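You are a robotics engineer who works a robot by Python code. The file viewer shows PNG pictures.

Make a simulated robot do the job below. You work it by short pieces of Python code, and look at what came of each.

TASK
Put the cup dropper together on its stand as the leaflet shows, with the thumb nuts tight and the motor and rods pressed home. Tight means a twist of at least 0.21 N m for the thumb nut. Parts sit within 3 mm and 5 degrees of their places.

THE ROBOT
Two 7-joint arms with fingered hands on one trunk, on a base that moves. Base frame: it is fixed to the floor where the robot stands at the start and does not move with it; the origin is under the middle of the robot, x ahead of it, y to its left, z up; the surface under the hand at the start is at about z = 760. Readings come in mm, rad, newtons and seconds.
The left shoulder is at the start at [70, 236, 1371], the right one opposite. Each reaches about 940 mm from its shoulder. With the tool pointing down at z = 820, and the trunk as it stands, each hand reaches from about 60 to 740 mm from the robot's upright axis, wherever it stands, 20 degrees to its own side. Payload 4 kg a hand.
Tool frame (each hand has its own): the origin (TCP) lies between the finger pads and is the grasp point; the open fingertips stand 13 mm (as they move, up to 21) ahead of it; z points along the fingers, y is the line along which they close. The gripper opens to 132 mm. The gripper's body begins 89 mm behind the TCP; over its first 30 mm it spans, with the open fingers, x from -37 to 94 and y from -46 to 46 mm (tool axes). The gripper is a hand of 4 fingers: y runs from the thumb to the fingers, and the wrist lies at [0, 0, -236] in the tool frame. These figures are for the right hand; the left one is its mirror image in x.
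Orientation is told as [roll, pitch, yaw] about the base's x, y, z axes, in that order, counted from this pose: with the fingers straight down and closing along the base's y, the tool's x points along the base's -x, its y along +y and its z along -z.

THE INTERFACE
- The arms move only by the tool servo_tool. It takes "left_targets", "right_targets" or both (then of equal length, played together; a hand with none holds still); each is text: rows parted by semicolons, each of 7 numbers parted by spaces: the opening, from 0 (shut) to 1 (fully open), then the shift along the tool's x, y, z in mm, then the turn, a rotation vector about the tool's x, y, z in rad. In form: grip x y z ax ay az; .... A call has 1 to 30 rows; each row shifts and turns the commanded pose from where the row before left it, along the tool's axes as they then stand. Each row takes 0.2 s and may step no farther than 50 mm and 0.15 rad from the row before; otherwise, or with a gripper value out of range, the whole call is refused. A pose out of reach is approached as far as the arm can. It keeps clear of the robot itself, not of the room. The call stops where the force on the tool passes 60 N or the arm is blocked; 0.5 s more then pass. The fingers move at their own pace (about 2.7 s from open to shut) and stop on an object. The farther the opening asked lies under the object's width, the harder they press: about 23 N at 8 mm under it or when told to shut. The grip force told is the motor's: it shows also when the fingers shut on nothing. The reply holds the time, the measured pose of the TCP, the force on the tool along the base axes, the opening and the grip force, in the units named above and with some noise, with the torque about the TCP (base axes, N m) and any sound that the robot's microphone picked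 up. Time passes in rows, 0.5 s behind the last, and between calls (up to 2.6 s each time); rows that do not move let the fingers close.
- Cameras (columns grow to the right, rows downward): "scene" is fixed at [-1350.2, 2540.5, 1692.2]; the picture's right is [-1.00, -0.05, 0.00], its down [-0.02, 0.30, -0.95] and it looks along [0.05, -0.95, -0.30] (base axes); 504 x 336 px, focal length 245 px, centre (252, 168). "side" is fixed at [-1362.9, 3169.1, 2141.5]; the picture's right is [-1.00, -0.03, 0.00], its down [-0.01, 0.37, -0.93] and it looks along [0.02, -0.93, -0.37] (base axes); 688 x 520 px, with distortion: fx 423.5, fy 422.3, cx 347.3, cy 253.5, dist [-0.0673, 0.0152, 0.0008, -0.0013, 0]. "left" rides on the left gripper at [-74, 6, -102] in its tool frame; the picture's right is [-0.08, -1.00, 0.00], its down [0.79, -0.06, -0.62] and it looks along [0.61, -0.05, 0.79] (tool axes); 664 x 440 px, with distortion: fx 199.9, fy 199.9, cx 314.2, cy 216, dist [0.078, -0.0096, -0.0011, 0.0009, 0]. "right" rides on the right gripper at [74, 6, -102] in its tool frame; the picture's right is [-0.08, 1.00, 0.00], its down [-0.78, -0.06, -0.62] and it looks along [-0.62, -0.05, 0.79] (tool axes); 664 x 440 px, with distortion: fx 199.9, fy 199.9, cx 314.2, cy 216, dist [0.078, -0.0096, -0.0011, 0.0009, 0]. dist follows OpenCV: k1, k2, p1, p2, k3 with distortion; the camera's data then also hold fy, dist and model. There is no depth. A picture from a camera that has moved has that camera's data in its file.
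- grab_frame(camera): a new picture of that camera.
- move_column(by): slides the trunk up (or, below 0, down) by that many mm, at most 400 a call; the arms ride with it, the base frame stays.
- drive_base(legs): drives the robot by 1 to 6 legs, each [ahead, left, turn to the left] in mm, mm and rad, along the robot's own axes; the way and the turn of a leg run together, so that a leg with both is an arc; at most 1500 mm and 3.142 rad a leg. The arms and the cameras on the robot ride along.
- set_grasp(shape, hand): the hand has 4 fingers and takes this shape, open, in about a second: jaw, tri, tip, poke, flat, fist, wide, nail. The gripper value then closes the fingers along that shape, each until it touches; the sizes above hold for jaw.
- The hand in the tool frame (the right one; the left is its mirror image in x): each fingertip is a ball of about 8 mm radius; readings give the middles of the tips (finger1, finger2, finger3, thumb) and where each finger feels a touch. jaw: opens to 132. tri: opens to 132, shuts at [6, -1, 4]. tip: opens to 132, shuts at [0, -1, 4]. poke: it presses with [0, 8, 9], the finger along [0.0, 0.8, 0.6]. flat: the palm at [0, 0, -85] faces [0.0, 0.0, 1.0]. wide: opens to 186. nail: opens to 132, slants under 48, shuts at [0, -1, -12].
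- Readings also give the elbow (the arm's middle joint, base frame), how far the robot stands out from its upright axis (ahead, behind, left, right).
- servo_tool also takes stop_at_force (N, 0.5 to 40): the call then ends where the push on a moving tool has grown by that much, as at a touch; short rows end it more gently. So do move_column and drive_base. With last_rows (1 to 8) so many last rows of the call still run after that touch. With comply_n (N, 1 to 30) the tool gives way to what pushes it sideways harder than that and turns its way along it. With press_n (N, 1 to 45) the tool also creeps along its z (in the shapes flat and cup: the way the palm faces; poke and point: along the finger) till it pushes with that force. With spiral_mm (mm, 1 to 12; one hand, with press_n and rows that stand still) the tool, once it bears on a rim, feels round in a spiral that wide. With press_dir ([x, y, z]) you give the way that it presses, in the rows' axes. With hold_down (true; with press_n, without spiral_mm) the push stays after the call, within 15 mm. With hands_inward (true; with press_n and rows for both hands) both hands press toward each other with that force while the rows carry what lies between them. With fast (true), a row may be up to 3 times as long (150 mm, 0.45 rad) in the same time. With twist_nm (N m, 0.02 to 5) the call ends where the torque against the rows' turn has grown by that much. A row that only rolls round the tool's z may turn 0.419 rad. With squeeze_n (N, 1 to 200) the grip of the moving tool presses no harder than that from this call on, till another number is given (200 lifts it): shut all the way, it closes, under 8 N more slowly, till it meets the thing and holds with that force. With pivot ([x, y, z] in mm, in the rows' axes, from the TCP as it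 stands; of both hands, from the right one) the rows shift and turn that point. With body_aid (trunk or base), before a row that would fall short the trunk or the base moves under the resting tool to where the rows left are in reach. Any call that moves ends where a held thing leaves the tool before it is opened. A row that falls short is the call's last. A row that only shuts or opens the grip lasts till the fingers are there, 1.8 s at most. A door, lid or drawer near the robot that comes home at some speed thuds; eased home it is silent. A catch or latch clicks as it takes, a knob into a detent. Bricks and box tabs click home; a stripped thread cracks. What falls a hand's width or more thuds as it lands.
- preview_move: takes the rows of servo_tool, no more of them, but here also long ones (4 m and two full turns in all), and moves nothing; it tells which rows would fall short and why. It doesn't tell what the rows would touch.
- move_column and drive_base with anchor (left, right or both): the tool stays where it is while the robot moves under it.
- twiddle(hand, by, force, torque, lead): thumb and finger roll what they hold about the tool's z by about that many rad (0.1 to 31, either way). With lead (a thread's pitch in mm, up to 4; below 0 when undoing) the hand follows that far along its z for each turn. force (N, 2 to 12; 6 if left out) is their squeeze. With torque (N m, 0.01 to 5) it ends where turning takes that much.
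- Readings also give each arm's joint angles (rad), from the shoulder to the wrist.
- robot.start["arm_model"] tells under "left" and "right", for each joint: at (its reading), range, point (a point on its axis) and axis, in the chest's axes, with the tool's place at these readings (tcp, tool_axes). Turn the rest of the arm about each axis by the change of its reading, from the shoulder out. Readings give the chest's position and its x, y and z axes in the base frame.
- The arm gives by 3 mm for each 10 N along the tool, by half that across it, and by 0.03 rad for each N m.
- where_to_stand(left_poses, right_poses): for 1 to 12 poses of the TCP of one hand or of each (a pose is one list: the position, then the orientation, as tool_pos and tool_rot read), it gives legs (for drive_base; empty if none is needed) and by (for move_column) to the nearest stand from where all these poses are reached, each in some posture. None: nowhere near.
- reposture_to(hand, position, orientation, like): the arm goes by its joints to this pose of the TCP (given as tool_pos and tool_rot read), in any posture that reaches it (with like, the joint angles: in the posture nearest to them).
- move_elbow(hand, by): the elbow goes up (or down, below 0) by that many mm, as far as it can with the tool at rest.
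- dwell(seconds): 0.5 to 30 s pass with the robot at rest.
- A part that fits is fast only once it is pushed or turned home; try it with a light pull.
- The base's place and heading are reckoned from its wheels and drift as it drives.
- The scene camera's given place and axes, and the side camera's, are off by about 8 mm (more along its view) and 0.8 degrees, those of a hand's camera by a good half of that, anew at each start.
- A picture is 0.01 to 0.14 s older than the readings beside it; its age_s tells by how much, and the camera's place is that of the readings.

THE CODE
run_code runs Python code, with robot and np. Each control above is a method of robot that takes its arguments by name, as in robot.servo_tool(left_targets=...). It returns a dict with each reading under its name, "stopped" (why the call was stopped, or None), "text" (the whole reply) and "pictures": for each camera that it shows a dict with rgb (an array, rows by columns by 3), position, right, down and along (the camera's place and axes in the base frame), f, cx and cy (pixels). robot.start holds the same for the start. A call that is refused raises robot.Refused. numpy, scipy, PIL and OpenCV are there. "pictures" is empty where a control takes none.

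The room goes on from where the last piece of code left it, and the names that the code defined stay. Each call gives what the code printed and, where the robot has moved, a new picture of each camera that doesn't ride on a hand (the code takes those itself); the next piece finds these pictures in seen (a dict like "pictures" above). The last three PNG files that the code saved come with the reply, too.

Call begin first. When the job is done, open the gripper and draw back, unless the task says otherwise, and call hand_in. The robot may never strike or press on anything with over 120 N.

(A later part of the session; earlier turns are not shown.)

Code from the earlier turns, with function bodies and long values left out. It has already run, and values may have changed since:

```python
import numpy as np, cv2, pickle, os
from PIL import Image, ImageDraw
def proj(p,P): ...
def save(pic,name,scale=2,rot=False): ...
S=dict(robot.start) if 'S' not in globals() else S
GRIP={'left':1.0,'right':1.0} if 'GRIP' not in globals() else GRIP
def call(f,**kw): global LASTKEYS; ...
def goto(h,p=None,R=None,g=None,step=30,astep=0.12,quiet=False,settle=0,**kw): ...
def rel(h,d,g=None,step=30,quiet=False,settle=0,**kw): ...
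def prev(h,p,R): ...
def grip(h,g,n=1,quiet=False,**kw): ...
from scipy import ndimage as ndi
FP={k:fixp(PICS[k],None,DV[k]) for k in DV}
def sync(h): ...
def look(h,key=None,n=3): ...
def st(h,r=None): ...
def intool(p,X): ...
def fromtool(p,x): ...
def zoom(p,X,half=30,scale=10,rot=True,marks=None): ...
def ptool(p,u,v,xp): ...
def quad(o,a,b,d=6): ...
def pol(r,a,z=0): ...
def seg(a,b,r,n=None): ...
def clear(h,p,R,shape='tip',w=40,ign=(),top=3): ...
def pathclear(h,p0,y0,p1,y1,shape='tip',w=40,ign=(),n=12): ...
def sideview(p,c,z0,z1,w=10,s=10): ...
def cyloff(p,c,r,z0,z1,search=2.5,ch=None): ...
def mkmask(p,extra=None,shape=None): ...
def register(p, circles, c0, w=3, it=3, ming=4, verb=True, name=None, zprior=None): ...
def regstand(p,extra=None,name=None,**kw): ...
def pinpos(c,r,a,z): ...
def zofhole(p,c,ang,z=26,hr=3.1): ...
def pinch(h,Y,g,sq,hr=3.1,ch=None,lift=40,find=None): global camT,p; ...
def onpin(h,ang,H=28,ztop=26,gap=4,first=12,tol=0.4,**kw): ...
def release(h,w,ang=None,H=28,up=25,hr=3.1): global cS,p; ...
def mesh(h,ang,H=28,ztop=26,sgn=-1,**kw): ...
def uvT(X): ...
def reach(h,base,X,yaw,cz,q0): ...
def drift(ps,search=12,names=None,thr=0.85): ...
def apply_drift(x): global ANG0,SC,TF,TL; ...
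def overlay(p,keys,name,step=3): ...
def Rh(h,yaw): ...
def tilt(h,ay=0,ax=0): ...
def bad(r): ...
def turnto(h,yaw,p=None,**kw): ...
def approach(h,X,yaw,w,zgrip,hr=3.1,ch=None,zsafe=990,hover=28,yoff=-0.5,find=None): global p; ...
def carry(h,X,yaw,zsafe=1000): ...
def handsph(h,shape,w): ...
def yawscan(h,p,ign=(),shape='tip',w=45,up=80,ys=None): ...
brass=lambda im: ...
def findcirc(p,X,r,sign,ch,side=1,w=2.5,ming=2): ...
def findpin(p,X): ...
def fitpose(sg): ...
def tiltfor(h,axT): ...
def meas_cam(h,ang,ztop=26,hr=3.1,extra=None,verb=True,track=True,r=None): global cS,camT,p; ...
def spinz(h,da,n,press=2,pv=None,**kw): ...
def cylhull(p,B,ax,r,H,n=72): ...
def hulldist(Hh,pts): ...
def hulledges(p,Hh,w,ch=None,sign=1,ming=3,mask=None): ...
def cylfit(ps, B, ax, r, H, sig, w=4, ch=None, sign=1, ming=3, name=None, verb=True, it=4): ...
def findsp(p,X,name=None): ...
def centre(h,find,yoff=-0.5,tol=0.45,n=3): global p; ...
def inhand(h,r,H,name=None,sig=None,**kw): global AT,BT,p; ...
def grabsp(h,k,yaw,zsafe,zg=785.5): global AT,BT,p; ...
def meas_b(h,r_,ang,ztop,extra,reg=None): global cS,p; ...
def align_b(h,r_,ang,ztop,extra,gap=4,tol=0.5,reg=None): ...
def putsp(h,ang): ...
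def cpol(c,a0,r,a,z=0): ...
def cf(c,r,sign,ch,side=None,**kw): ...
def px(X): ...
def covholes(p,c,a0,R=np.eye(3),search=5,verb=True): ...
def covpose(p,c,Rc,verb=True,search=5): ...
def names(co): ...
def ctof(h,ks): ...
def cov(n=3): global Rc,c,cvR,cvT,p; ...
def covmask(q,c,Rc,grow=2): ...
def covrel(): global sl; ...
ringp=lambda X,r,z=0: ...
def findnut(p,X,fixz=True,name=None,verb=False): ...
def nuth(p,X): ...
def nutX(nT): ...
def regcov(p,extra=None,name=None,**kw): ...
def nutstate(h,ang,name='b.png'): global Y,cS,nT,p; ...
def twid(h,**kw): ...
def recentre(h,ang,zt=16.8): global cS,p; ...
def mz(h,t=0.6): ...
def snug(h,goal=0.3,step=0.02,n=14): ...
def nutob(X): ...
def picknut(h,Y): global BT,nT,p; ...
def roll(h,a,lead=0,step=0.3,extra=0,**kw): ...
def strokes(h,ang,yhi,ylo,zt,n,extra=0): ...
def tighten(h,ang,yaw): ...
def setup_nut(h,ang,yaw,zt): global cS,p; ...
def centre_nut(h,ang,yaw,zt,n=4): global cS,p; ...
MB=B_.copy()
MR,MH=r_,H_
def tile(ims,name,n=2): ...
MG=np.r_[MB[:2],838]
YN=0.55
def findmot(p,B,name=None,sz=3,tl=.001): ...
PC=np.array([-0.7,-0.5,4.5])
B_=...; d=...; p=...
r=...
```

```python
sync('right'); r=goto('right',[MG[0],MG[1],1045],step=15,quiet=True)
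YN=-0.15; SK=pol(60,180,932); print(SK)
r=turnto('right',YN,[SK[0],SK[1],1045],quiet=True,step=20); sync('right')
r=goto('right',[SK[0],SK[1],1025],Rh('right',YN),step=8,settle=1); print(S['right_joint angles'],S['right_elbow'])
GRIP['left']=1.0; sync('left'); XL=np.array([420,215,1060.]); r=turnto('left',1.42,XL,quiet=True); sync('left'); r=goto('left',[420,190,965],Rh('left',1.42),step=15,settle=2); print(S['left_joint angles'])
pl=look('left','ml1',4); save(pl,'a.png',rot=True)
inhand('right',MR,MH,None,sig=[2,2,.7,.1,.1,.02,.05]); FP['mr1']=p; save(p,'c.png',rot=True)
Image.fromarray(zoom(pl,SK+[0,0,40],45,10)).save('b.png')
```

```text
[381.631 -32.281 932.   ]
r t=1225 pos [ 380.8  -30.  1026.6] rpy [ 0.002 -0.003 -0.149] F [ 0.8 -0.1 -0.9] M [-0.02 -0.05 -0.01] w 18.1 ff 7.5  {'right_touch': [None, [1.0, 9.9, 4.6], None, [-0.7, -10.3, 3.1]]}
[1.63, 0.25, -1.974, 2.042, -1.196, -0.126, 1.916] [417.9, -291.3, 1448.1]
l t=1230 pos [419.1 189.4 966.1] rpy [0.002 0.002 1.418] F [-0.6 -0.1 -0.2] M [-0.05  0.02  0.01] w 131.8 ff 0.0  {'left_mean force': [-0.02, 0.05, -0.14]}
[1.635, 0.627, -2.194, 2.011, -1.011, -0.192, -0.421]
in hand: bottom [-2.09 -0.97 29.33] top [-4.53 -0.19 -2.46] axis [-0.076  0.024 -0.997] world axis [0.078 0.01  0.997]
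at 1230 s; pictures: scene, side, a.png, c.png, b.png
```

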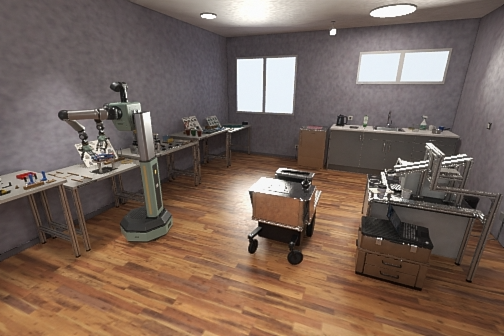

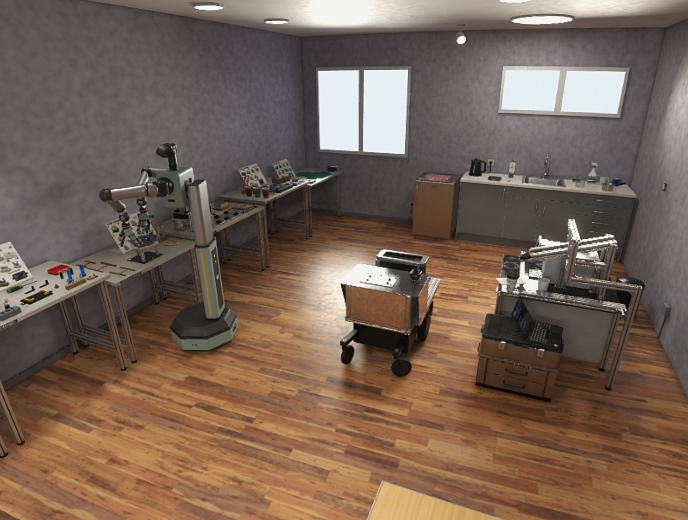

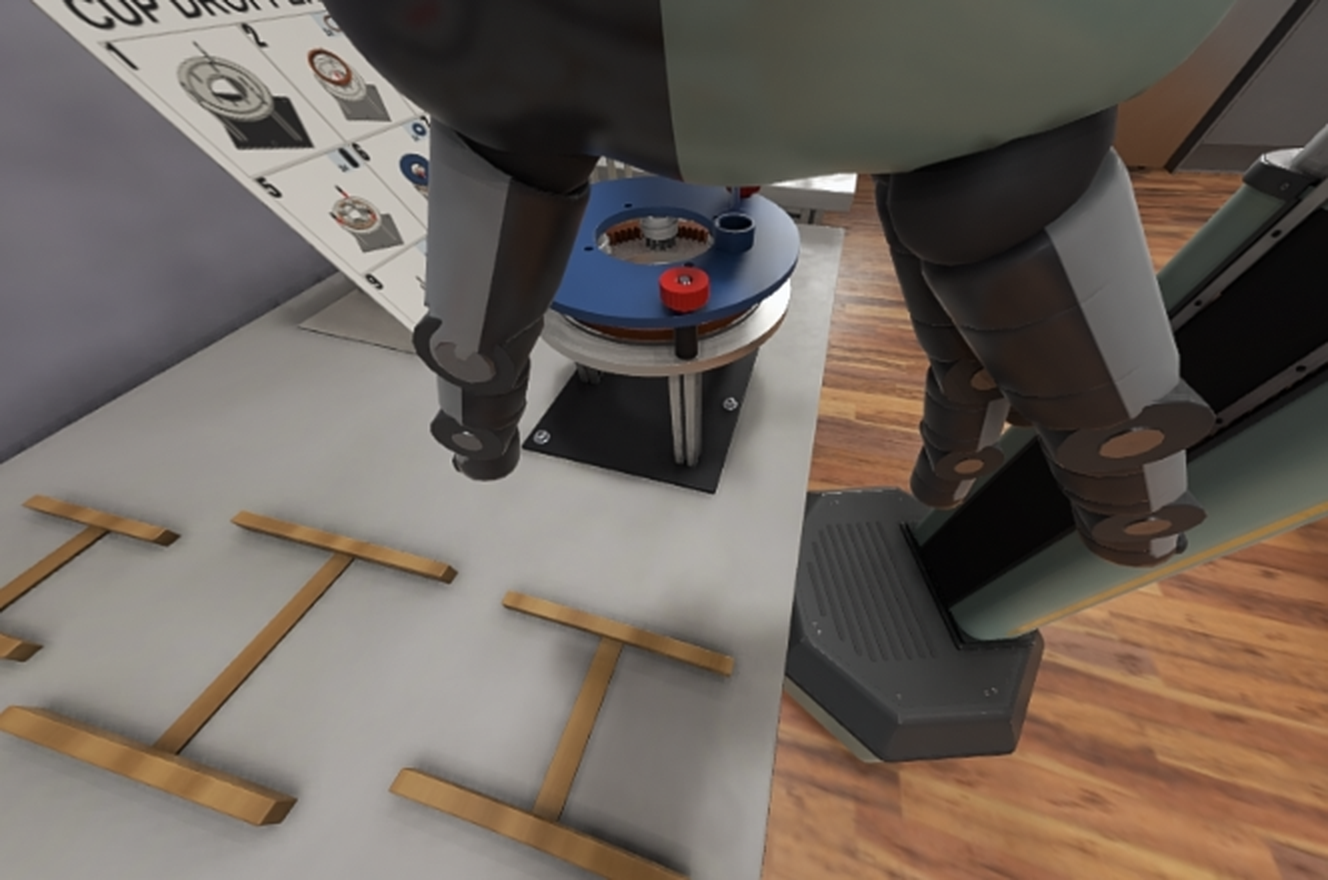

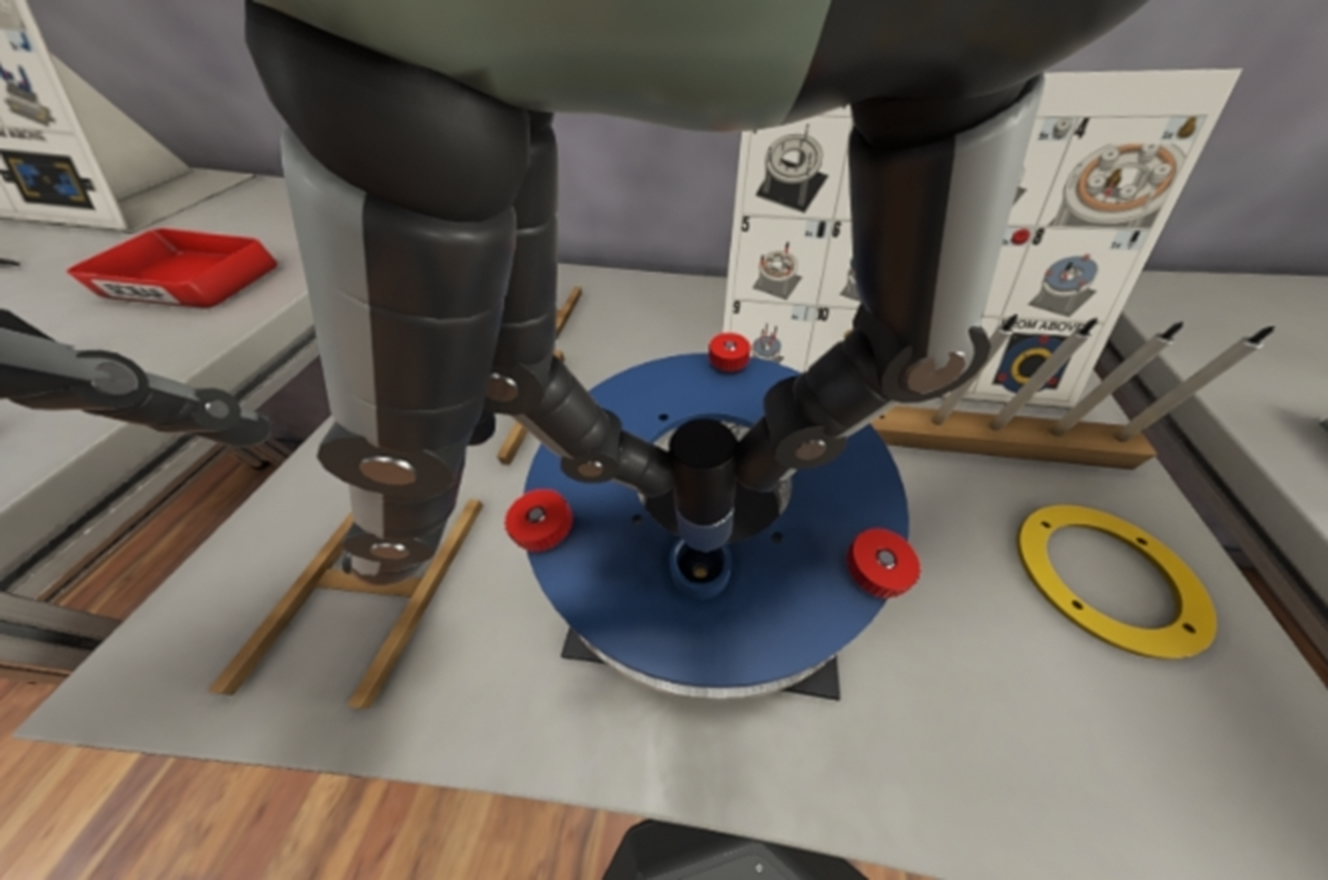

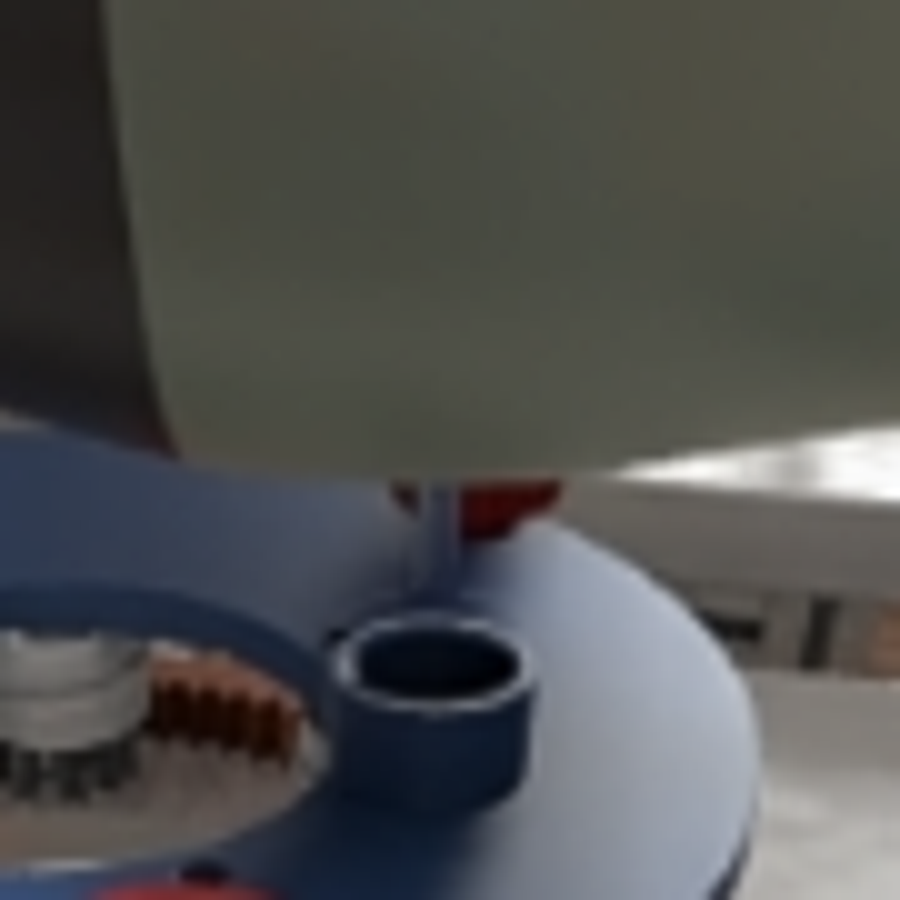

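```python
BT=np.array([-1.2,-0.6,26.9]); AT=np.array([-0.01,0,-1.])
tilt('left',0.4); sync('left'); r=goto('left',[415,165,1000],Rh('left',1.42),step=10,settle=2); print(S['left_joint angles'],S['left_fingertips'])
pl=look('left','ml1',5); save(pl,'a.png',rot=True)
p=look('right','mr1',4); cS=regcov(p,np.array([[-1,0,z,13] for z in(-5,5,15,25,35,45)]))
cL=regcov(pl)
Bw=fromtool(p,BT); print('bottom of black - socket (right cam)',Bw-pinpos(cS,60,180,38))
SKl=pinpos(cL,60,180,38)
Image.fromarray(zoom(pl,SKl+[0,0,50],50,9,marks=np.vstack([[SKl+[0,0,z] for z in range(0,110,10)],ringp(SKl,14.2,14.5)[::3]]))).save('b.png')
```

```text
l t=1232 pos [415.7 164.8 999.2] rpy [-0.003  0.395  1.426] F [-0.1  0.   0.5] M [-0.02  0.03  0.  ] w 131.8 ff 0.0  {'left_mean force': [0.02, -0.11, 0.03]}
[1.604, 0.909, -2.135, 2.032, -0.761, 0.033, -0.691] [[-22.7, 102.5, -12.2], [-0.4, 73.5, 4.7], [22.6, 101.0, -11.1], [-0.2, -75.6, 4.4]]
reg [438.83 -52.15 891.74] n [105, 45, 17, 8] med 0.12
reg [437.07 -51.75 893.  ] n [105, 81, 26, 36] med 0.51
bottom of black - socket (right cam) [ 0.089 -0.371 67.916]
at 1232 s; pictures: scene, side, a.png, b.png
```

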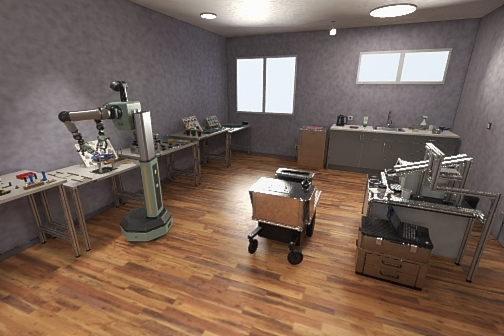

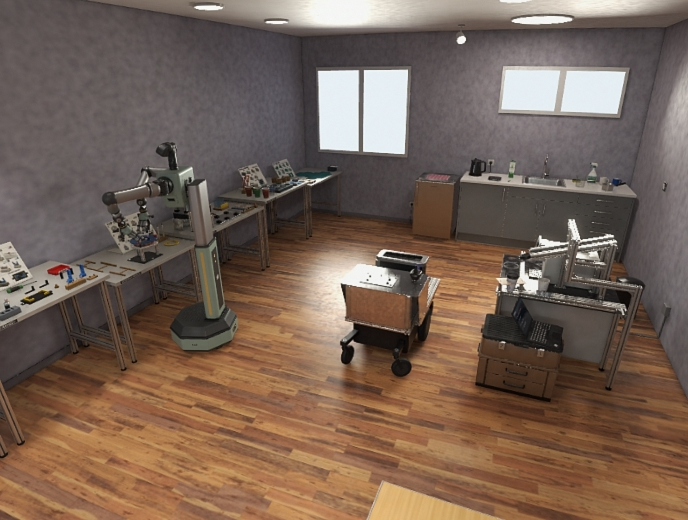

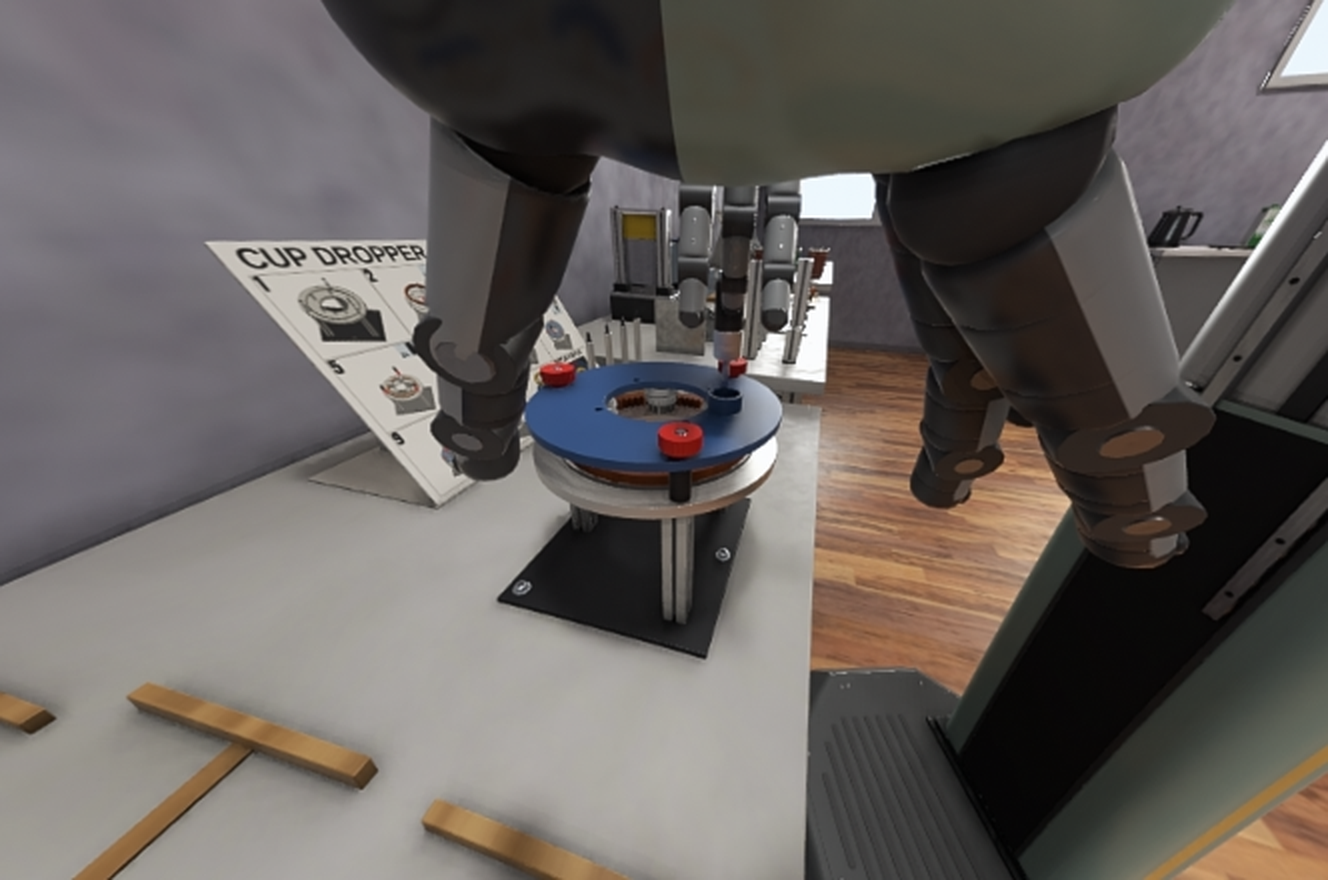

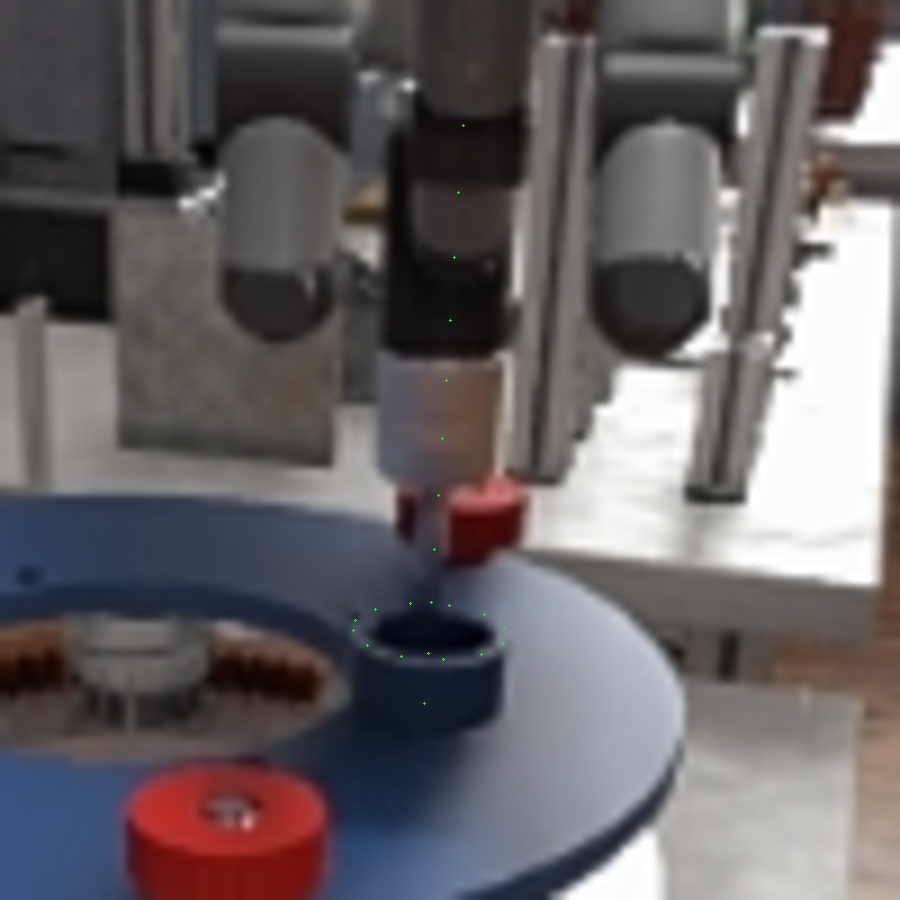

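```python
MX=np.array([[-1,0,z,13] for z in(-5,5,15,25,35,45)])
def motstate(name='b.png'):
    global p,pl,cS
    p=look('right'); cS=regcov(p,MX,verb=False); d=pinpos(cS,60,180,38)-fromtool(p,BT+[0.5,0,20]); print('socket floor - gearbox bottom',d.round(2),'rpy',np.round(S['right_tool_rot'],3))
    pl=look('left',None,4); cL=regcov(pl,verb=False); SKl=pinpos(cL,60,180,38)
    tile([zoom(pl,SKl+[0,0,25],30,16,marks=np.vstack([[SKl+[0,0,z] for z in range(0,70,10)],ringp(SKl,14.2,14.5)[::3]])),zoom(p,fromtool(p,[0,0,35]),45,10,marks=np.array([pinpos(cS,60,180,38+z) for z in range(0,60,10)]))],name)
    return d
d=motstate(); r=rel('right',[d[0],d[1],d[2]+27],step=3,stop_at_force=2,settle=1); d=motstate('a.png')
r=rel('right',[d[0]*.7,d[1]*.7,d[2]+12],step=1,stop_at_force=2); d=motstate('b.png')
```

```text
socket floor - gearbox bottom [  0.39   0.26 -47.92] rpy [ 0.003 -0.001 -0.15 ]
r t=1233 pos [ 380.8  -31.7 1003.8] rpy [ 0.002 -0.003 -0.149] F [ 0.4  0.3 -0.3] M [0.   0.01 0.  ] w 18.1 ff 8.2  {'right_touch': [None, [-0.1, 10.5, 4.8], None, [-1.8, -10.8, 3.3]]}
socket floor - gearbox bottom [  0.31   0.52 -26.62] rpy [ 0.001 -0.002 -0.149]
r t=1235 pos [ 381.7  -31.2 1001.3] rpy [ 0.002 -0.003 -0.149] F [-0.5  0.1 -0.1] M [-0.01  0.   -0.02] w 17.2 ff 7.4 | STOP: stopped in row 5 (right hand): the force on the tool changed by as much as was asked; the commanded pose now l {'right_touch': [None, [0.1, 10.1, 5.6], None, [-1.0, -11.5, 3.2]]}
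socket floor - gearbox bottom [ -0.22   0.5  -23.65] rpy [ 0.003 -0.002 -0.148]
at 1235 s; pictures: scene, side, a.png, b.png
```

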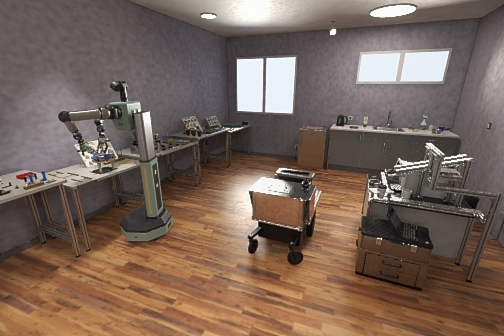

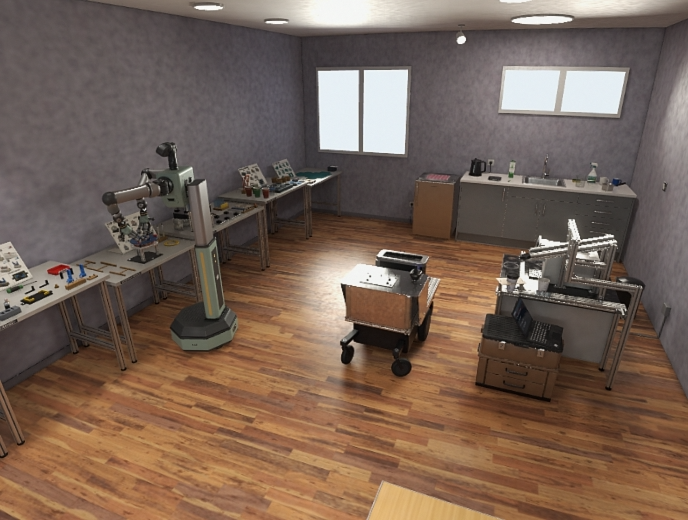

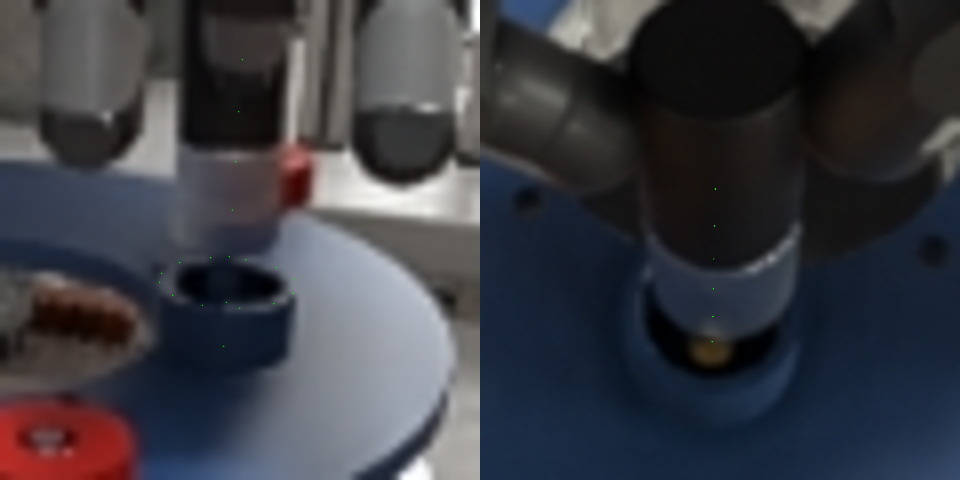

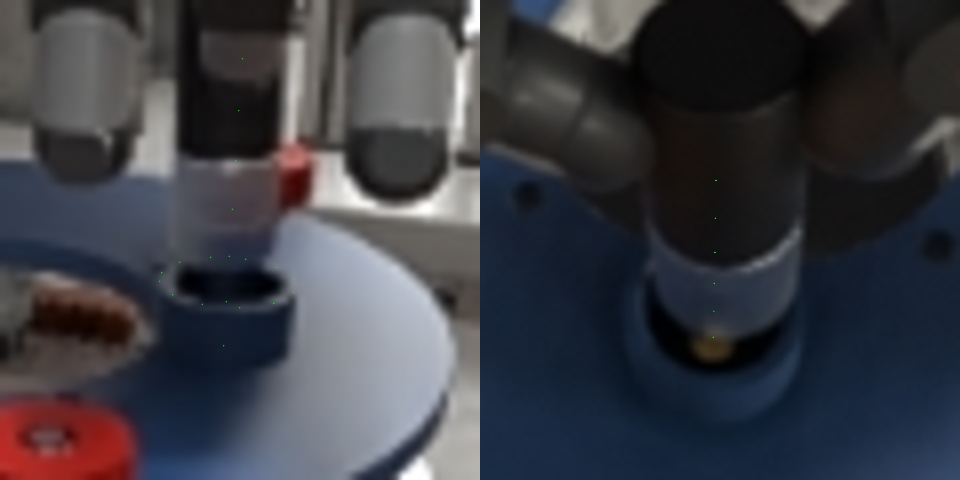

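```python
r=rel('right',[0,0,2],quiet=True); r=rel('right',[-1.3,1.2,0],settle=2,quiet=True); d=motstate('a.png')
r=rel('right',[0,0,-14],step=1,stop_at_force=2); d=motstate('b.png')
```

```text
socket floor - gearbox bottom [  1.37  -0.16 -25.7 ] rpy [ 0.003 -0.002 -0.148]
r t=1237 pos [ 381.1  -31.6 1000.2] rpy [ 0.002 -0.003 -0.149] F [0.1 0.8 1.1] M [ 0.   -0.01 -0.04] w 14.8 ff 7.9 | STOP: stopped in row 4 (right hand): the force on the tool changed by as much as was asked; the commanded pose now l {'right_touch': [None, [0.5, 9.2, 4.4], None, [-0.8, -12.1, 3.6]]}
socket floor - gearbox bottom [  1.07  -0.28 -23.72] rpy [ 0.003 -0.001 -0.15 ]
at 1237 s; pictures: scene, side, a.png, b.png
```

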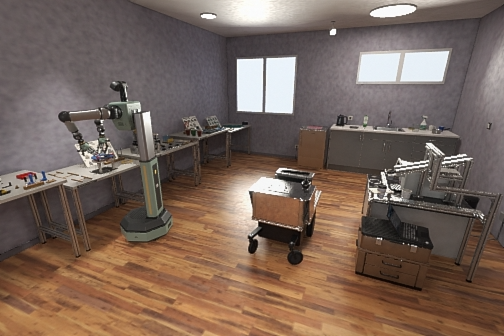

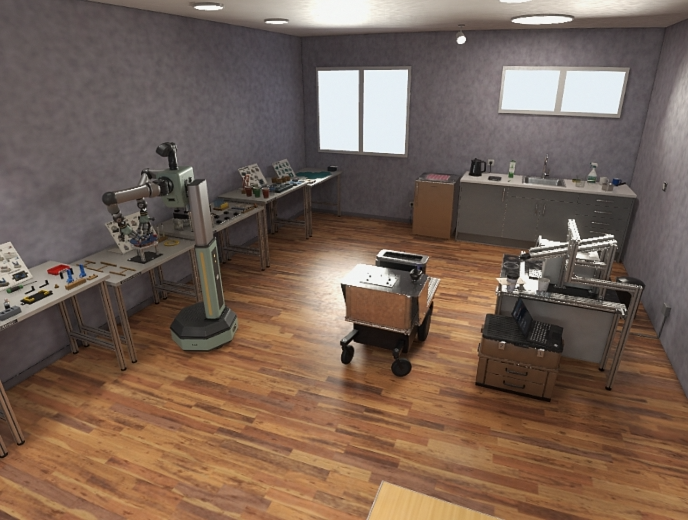

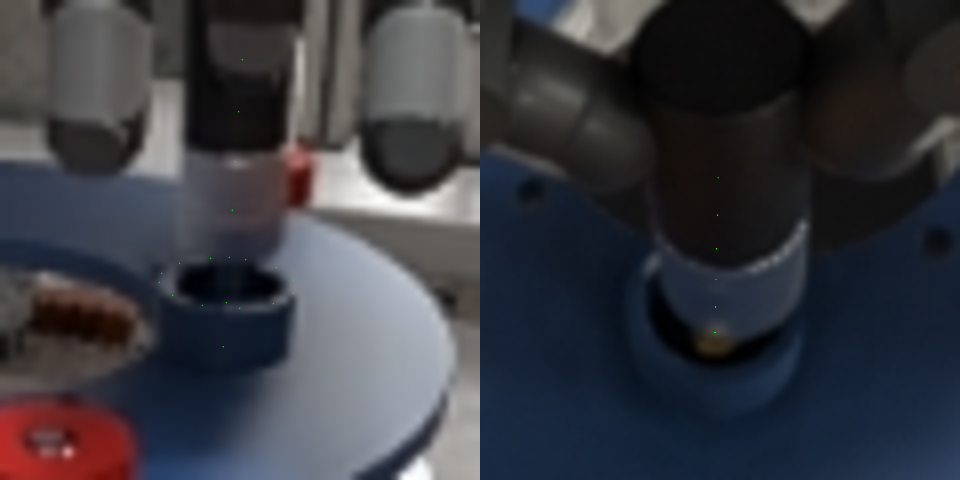

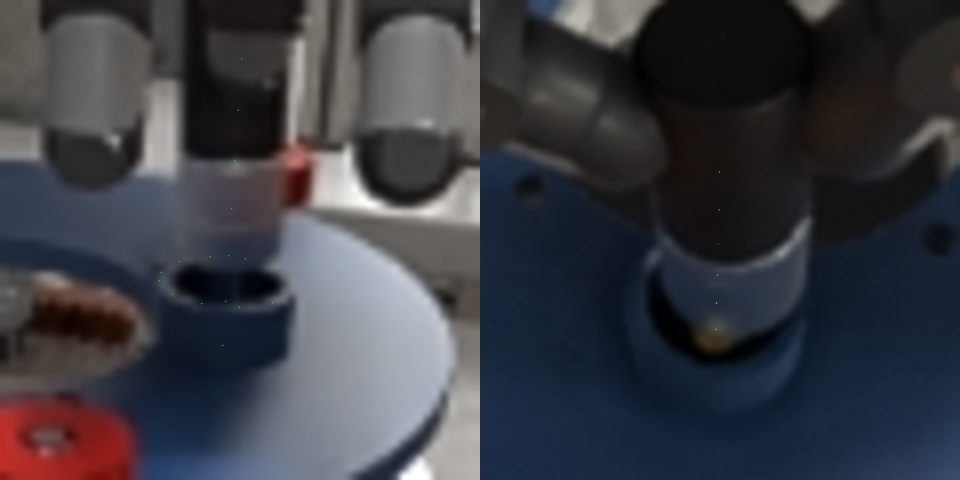

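```python
r=rel('right',[0,0,45],step=6,settle=1,quiet=True); sync('right')
r=goto('right',[300,-170,1045],Rh('right',YN),step=15,settle=2)
BT=np.array([-1.2,-2.5,26.0]); AT=np.array([0,0.06,-1.]); AT/=np.linalg.norm(AT)
inhand('right',MR,MH,'b.png',sig=[2,2,.7,.1,.1,.02,.05]); save(p,'a.png',rot=True); print(S['right_fingertips'])
```

```text
r t=1242 pos [ 299.3 -170.5 1045. ] rpy [ 0.004 -0.003 -0.149] F [-1.   0.  -0.8] M [-0.02  0.04 -0.02] w 14.8 ff 8.1  {'right_touch': [None, [0.5, 9.0, 4.2], None, [-0.9, -12.5, 3.3]], 'right_mean force': [0.16, -0.54, -0.79]}
in hand: bottom [-1.15 -2.14 25.93] top [-1.73 -0.81 -5.93] axis [-0.018  0.041 -0.999] world axis [0.021 0.035 0.999]
[[23.0, 82.9, 1.6], [-0.4, 12.0, 4.8], [-23.0, 78.0, 4.4], [-0.5, -16.2, 2.2]]
at 1242 s; pictures: scene, side, b.png, a.png
```

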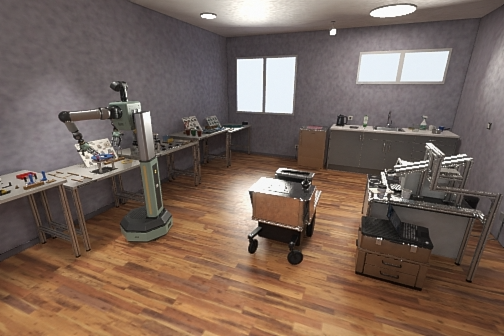

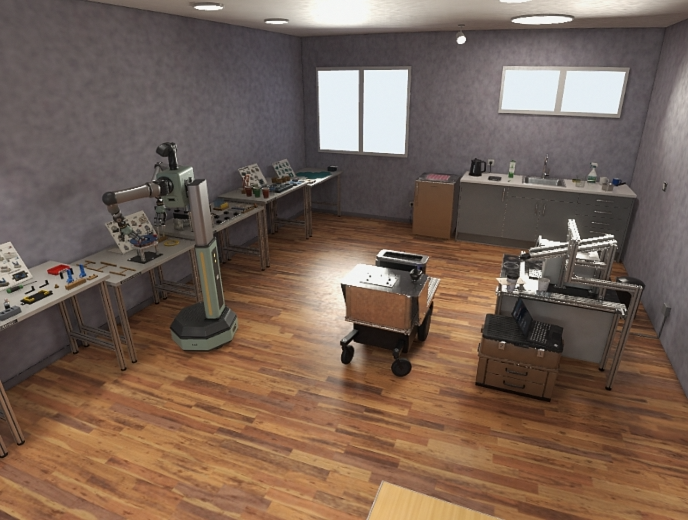

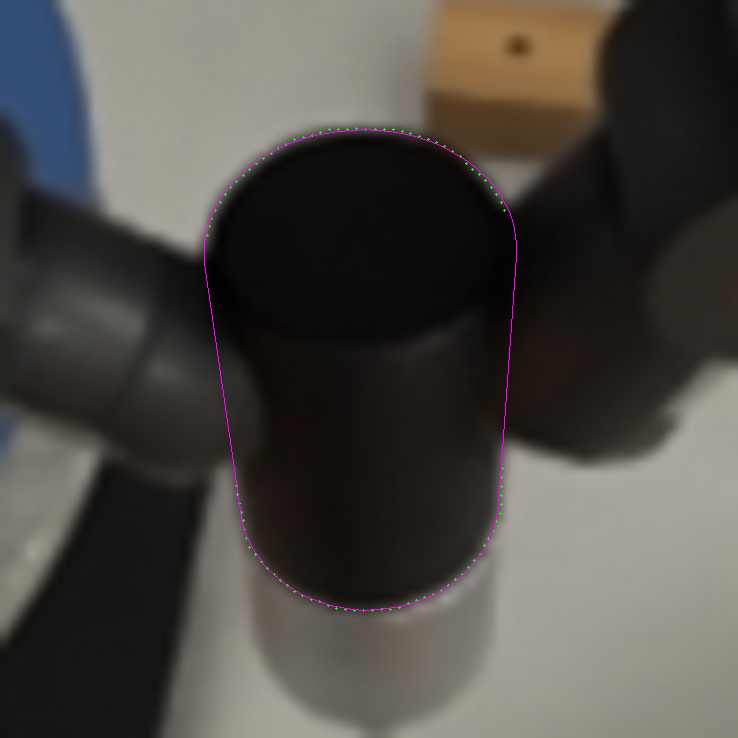

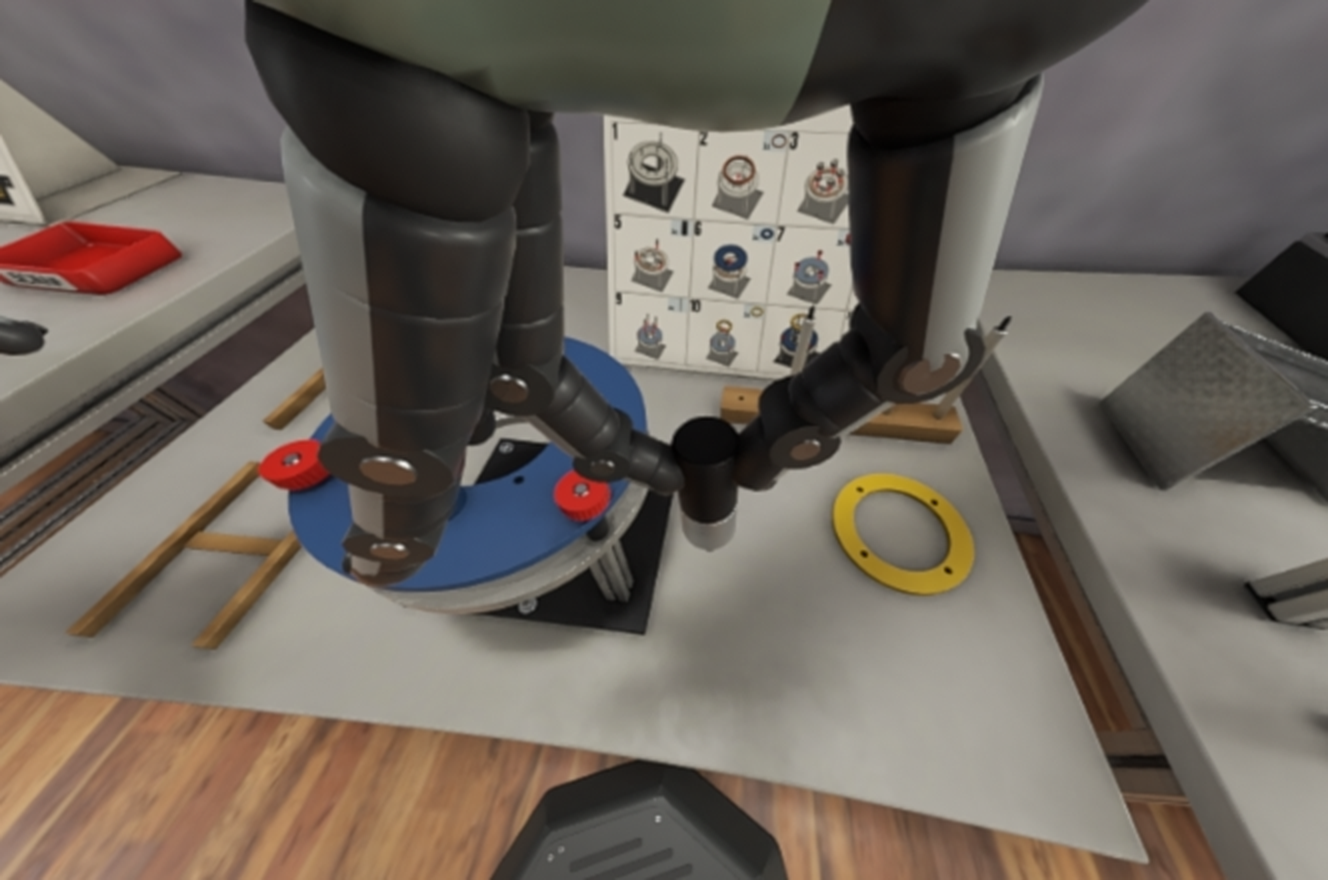

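```python
AT=np.array([-0.005,0.041,-1.]); AT/=np.linalg.norm(AT); BT=np.array([-1.8,-2.14,25.9]); tiltfor('right',AT)
GB=BT-20*AT
def prof(q,A,z0,z1,hw=22):
    v=np.array(A)-q['position']; v[2]=0; v/=np.linalg.norm(v); s_=np.array([v[1],-v[0],0]) # to the right, seen from the camera
    t=np.arange(-hw,hw+.01,0.1); zs=np.linspace(z0,z1,12)
    X=np.array(A)+t[None,:,None]*s_+zs[:,None,None]*np.array([0,0,1.])
    uv=proj(q,X.reshape(-1,3)).reshape(len(zs),len(t),2).astype(np.float32)
    im=np.stack([ndi.map_coordinates(q['rgb'][...,c_].astype(float),[uv[...,1],uv[...,0]],order=3,mode='nearest') for c_ in range(3)],-1)
    return t,im.mean(0),s_
def edges2(q,A,z0,z1,r,w=2.5,c0=0):
    t,pr_,s_=prof(q,A,z0,z1); g=np.linalg.norm(np.gradient(np.sqrt(np.clip(pr_,1,None)),axis=0),axis=1)*10; e=[]
    for sg in(-1,1):
        m=np.abs(t-c0-sg*r)<w; j=np.argmax(g*m); e.append((t[j],g[j]))
    return (e[0][0]+e[1][0])/2,(e[1][0]-e[0][0])/2,round(min(e[0][1],e[1][1]),2),s_
def motoff():
    global p,pl,cS,cL
    p=look('right',None,6); cS=regcov(p,MX,verb=False); d=pinpos(cS,60,180,38)-fromtool(p,GB); print('model: floor - gearbox bottom',d.round(2)); h0=-d[2]
    pl=look('left',None,6); cL=regcov(pl,verb=False)
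    for nm,q_,c_ in(('right',p,cS),('left',pl,cL)):
        A=pinpos(c_,60,180,38)
        print(nm,' '.join('%s c %.2f r %.2f g %.2f |'%((n_,)+edges2(q_,A,a,b,r_)[:3]) for n_,a,b,r_ in(('socket',3,11,14.2),('gearbox low',h0+2,h0+9,11),('gearbox up',h0+10,h0+18,11),('black',h0+22,h0+30,10.5))),edges2(q_,A,3,11,14)[3].round(2))
    SKl=pinpos(cL,60,180,38); gm=lambda im:(255*(np.clip(im,0,255)/255.)**0.6).astype(np.uint8)
    return d,[zoom(pl,SKl+[0,0,25],24,20,marks=np.array([SKl+[0,0,z] for z in range(0,70,10)])),gm(zoom(p,pinpos(cS,60,180,38+20),28,17,marks=np.array([pinpos(cS,60,180,38+z) for z in range(0,60,10)])))]
R_=Rh('right',YN); X=SK+[0,0,60]-R_@GB; sync('right'); r=goto('right',[X[0],X[1],1045],R_,step=15,quiet=True); sync('right'); r=goto('right',X-[0,0,20],R_,step=6,settle=2)
d,ims=motoff(); tile(ims,'a.png')
```

```text
tilt [-0.041 -0.005  0.   ] [-0. -0.  1.]
r t=1246 pos [ 379.4  -30.2 1018.2] rpy [ 0.037 -0.002 -0.15 ] F [ 0.2  0.  -0.6] M [0.   0.03 0.  ] w 14.8 ff 7.8  {'right_touch': [None, [-0.1, 8.8, 3.8], None, [-0.8, -12.4, 2.5]], 'right_mean force': [0.26, 0.19, -1.13]}
model: floor - gearbox bottom [  0.83  -0.03 -41.67]
right socket c -0.05 r 11.75 g 2.02 | gearbox low c 0.35 r 11.55 g 4.10 | gearbox up c 0.20 r 11.50 g 2.78 | black c 0.35 r 8.55 g 0.69 | [-0.21 -0.98  0.  ]
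left socket c 0.10 r 14.00 g 0.98 | gearbox low c 0.15 r 10.55 g 1.56 | gearbox up c -0.10 r 10.40 g 1.60 | black c -0.15 r 9.95 g 2.81 | [-0.99  0.15  0.  ]
at 1247 s; pictures: scene, side, a.png
```

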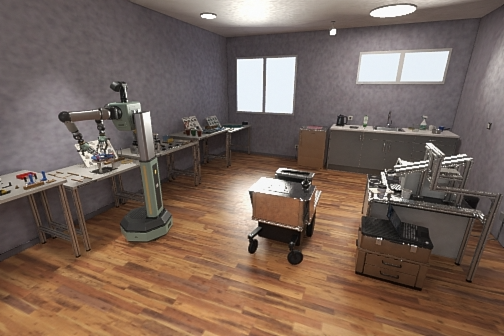

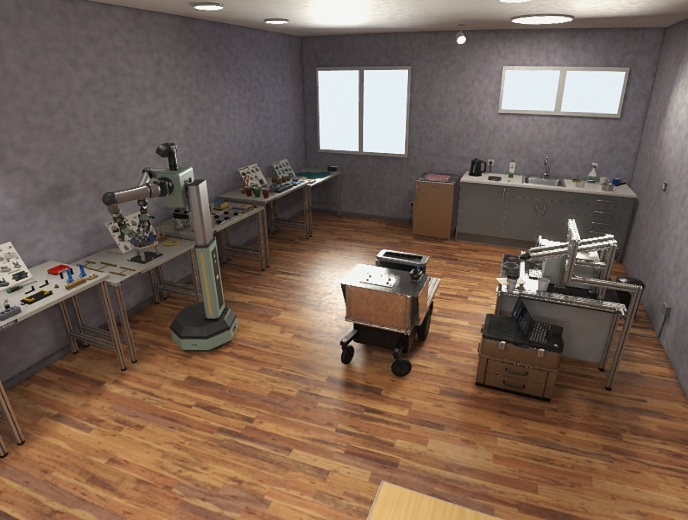

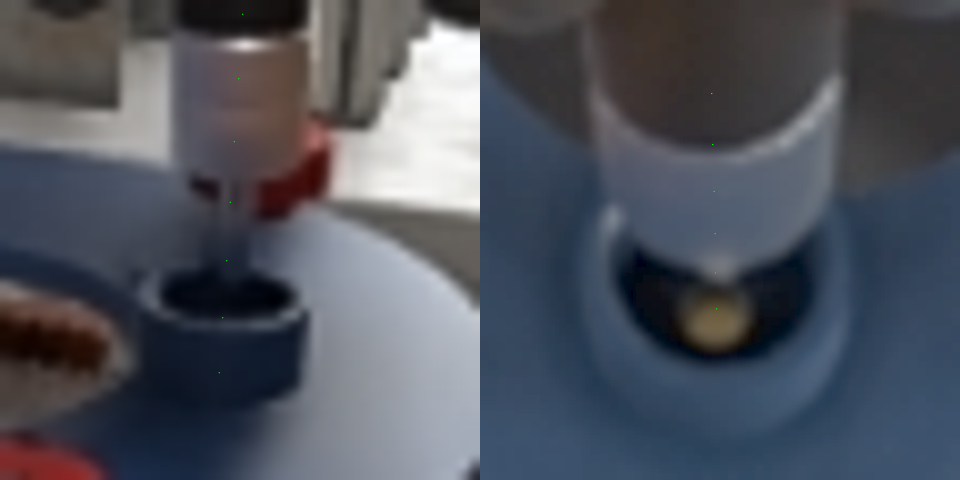

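```python
D0=np.array([0.55,-0.38,0])
r=rel('right',[d[0]-D0[0],d[1]-D0[1],d[2]+27],step=3,stop_at_force=2,settle=2); d,ims=motoff()
for i in range(3):
    e=(d-D0)[:2]
    if np.hypot(*e)<0.4: break
    rel('right',[e[0]*.8,e[1]*.8,0],settle=2,quiet=True); d,ims=motoff()
tile(ims,'a.png')
r=rel('right',[0,0,-16],step=0.7,stop_at_force=1.5); d,ims=motoff(); tile(ims,'b.png')
```

```text
r t=1248 pos [ 380.9  -28.7 1005.1] rpy [ 0.038 -0.008 -0.15 ] F [ 0.7  1.2 -0.9] M [ 0.02 -0.03  0.  ] w 14.8 ff 8.4  {'right_touch': [None, [-0.1, 9.0, 4.5], None, [-0.6, -12.4, 2.2]], 'right_mean force': [-0.33, -0.02, -1.54]}
model: floor - gearbox bottom [  0.7   -0.61 -27.36]
right socket c 1.65 r 13.45 g 1.43 | gearbox low c -0.25 r 11.45 g 3.51 | gearbox up c -0.30 r 11.50 g 2.28 | black c 0.00 r 8.60 g 0.54 | [-0.21 -0.98  0.  ]
left socket c -1.30 r 15.40 g 1.03 | gearbox low c 0.85 r 10.55 g 0.50 | gearbox up c -0.20 r 10.00 g 2.48 | black c -0.10 r 10.30 g 5.41 | [-0.99  0.15  0.  ]
r t=1250 pos [379.  -28.4 999.3] rpy [ 0.038 -0.008 -0.148] F [-2.6  0.8  0.1] M [ 0.03  0.04 -0.02] w 8.9 ff 7.7 | STOP: stopped in row 8 (right hand): the force on the tool changed by as much as was asked; the commanded pose now l {'right_touch': [None, [-4.3, 3.0, 9.6], None, [-5.1, -7.0, 3.4]]}
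model: floor - gearbox bottom [  1.64  -1.72 -23.91]
right socket c 0.05 r 11.85 g 2.02 | gearbox low c 0.20 r 10.90 g 2.82 | gearbox up c -0.20 r 10.70 g 5.01 | black c -0.05 r 12.95 g 0.30 | [-0.22 -0.97  0.  ]
left socket c 0.60 r 13.50 g 1.36 | gearbox low c -0.20 r 10.50 g 0.64 | gearbox up c 2.30 r 11.10 g 0.35 | black c 0.55 r 11.75 g 0.79 | [-0.99  0.15  0.  ]
at 1250 s; pictures: scene, side, a.png, b.png
```

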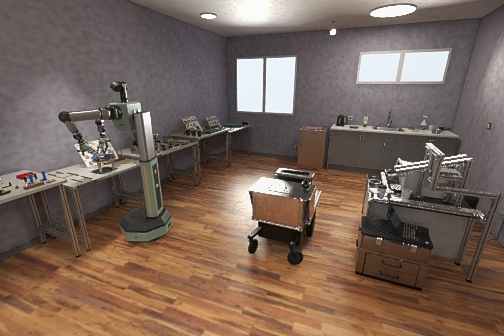

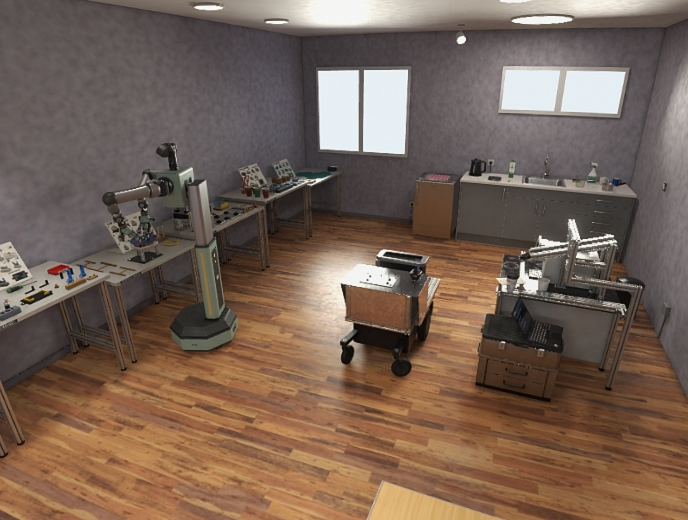

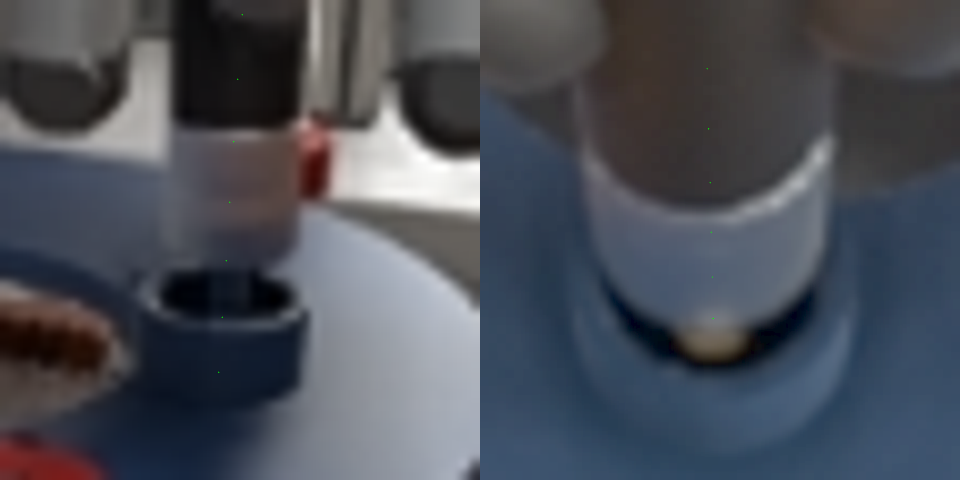

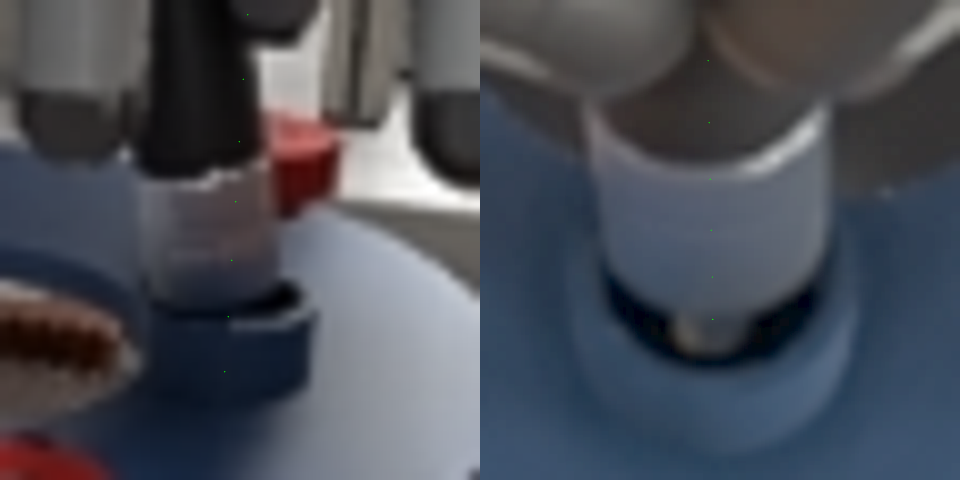

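```python
p=look('right',None,4); pl=look('left',None,6); save(p,'a.png',rot=True)
SKl=pinpos(cL,60,180,38)
Image.fromarray(zoom(pl,SKl+[0,0,40],40,11,marks=np.array([SKl+[0,0,z] for z in range(0,90,10)]))).save('b.png')
Image.fromarray((255*(zoom(p,fromtool(p,[-4,0,25]),50,9)/255.)**0.6).astype(np.uint8)).save('c.png'); st('right'); print(S['right_fingertips'])
```

```text
r t=1250 pos [ 378.8  -28.4 1000. ] rpy [ 0.04  -0.008 -0.151] F [-2.6  0.8  0.1] M [ 0.03  0.04 -0.02] w 8.9 ff 7.7 | STOP: stopped in row 8 (right hand): the force on the tool changed by as much as was asked; the commanded pose now l {'right_touch': [None, [-4.3, 3.0, 9.6], None, [-5.1, -7.0, 3.4]]}
[[23.0, 82.9, 1.6], [-0.3, 5.9, 3.9], [-23.0, 78.0, 4.4], [0.5, -11.0, 1.9]]
at 1250 s; pictures: a.png, b.png, c.png
```

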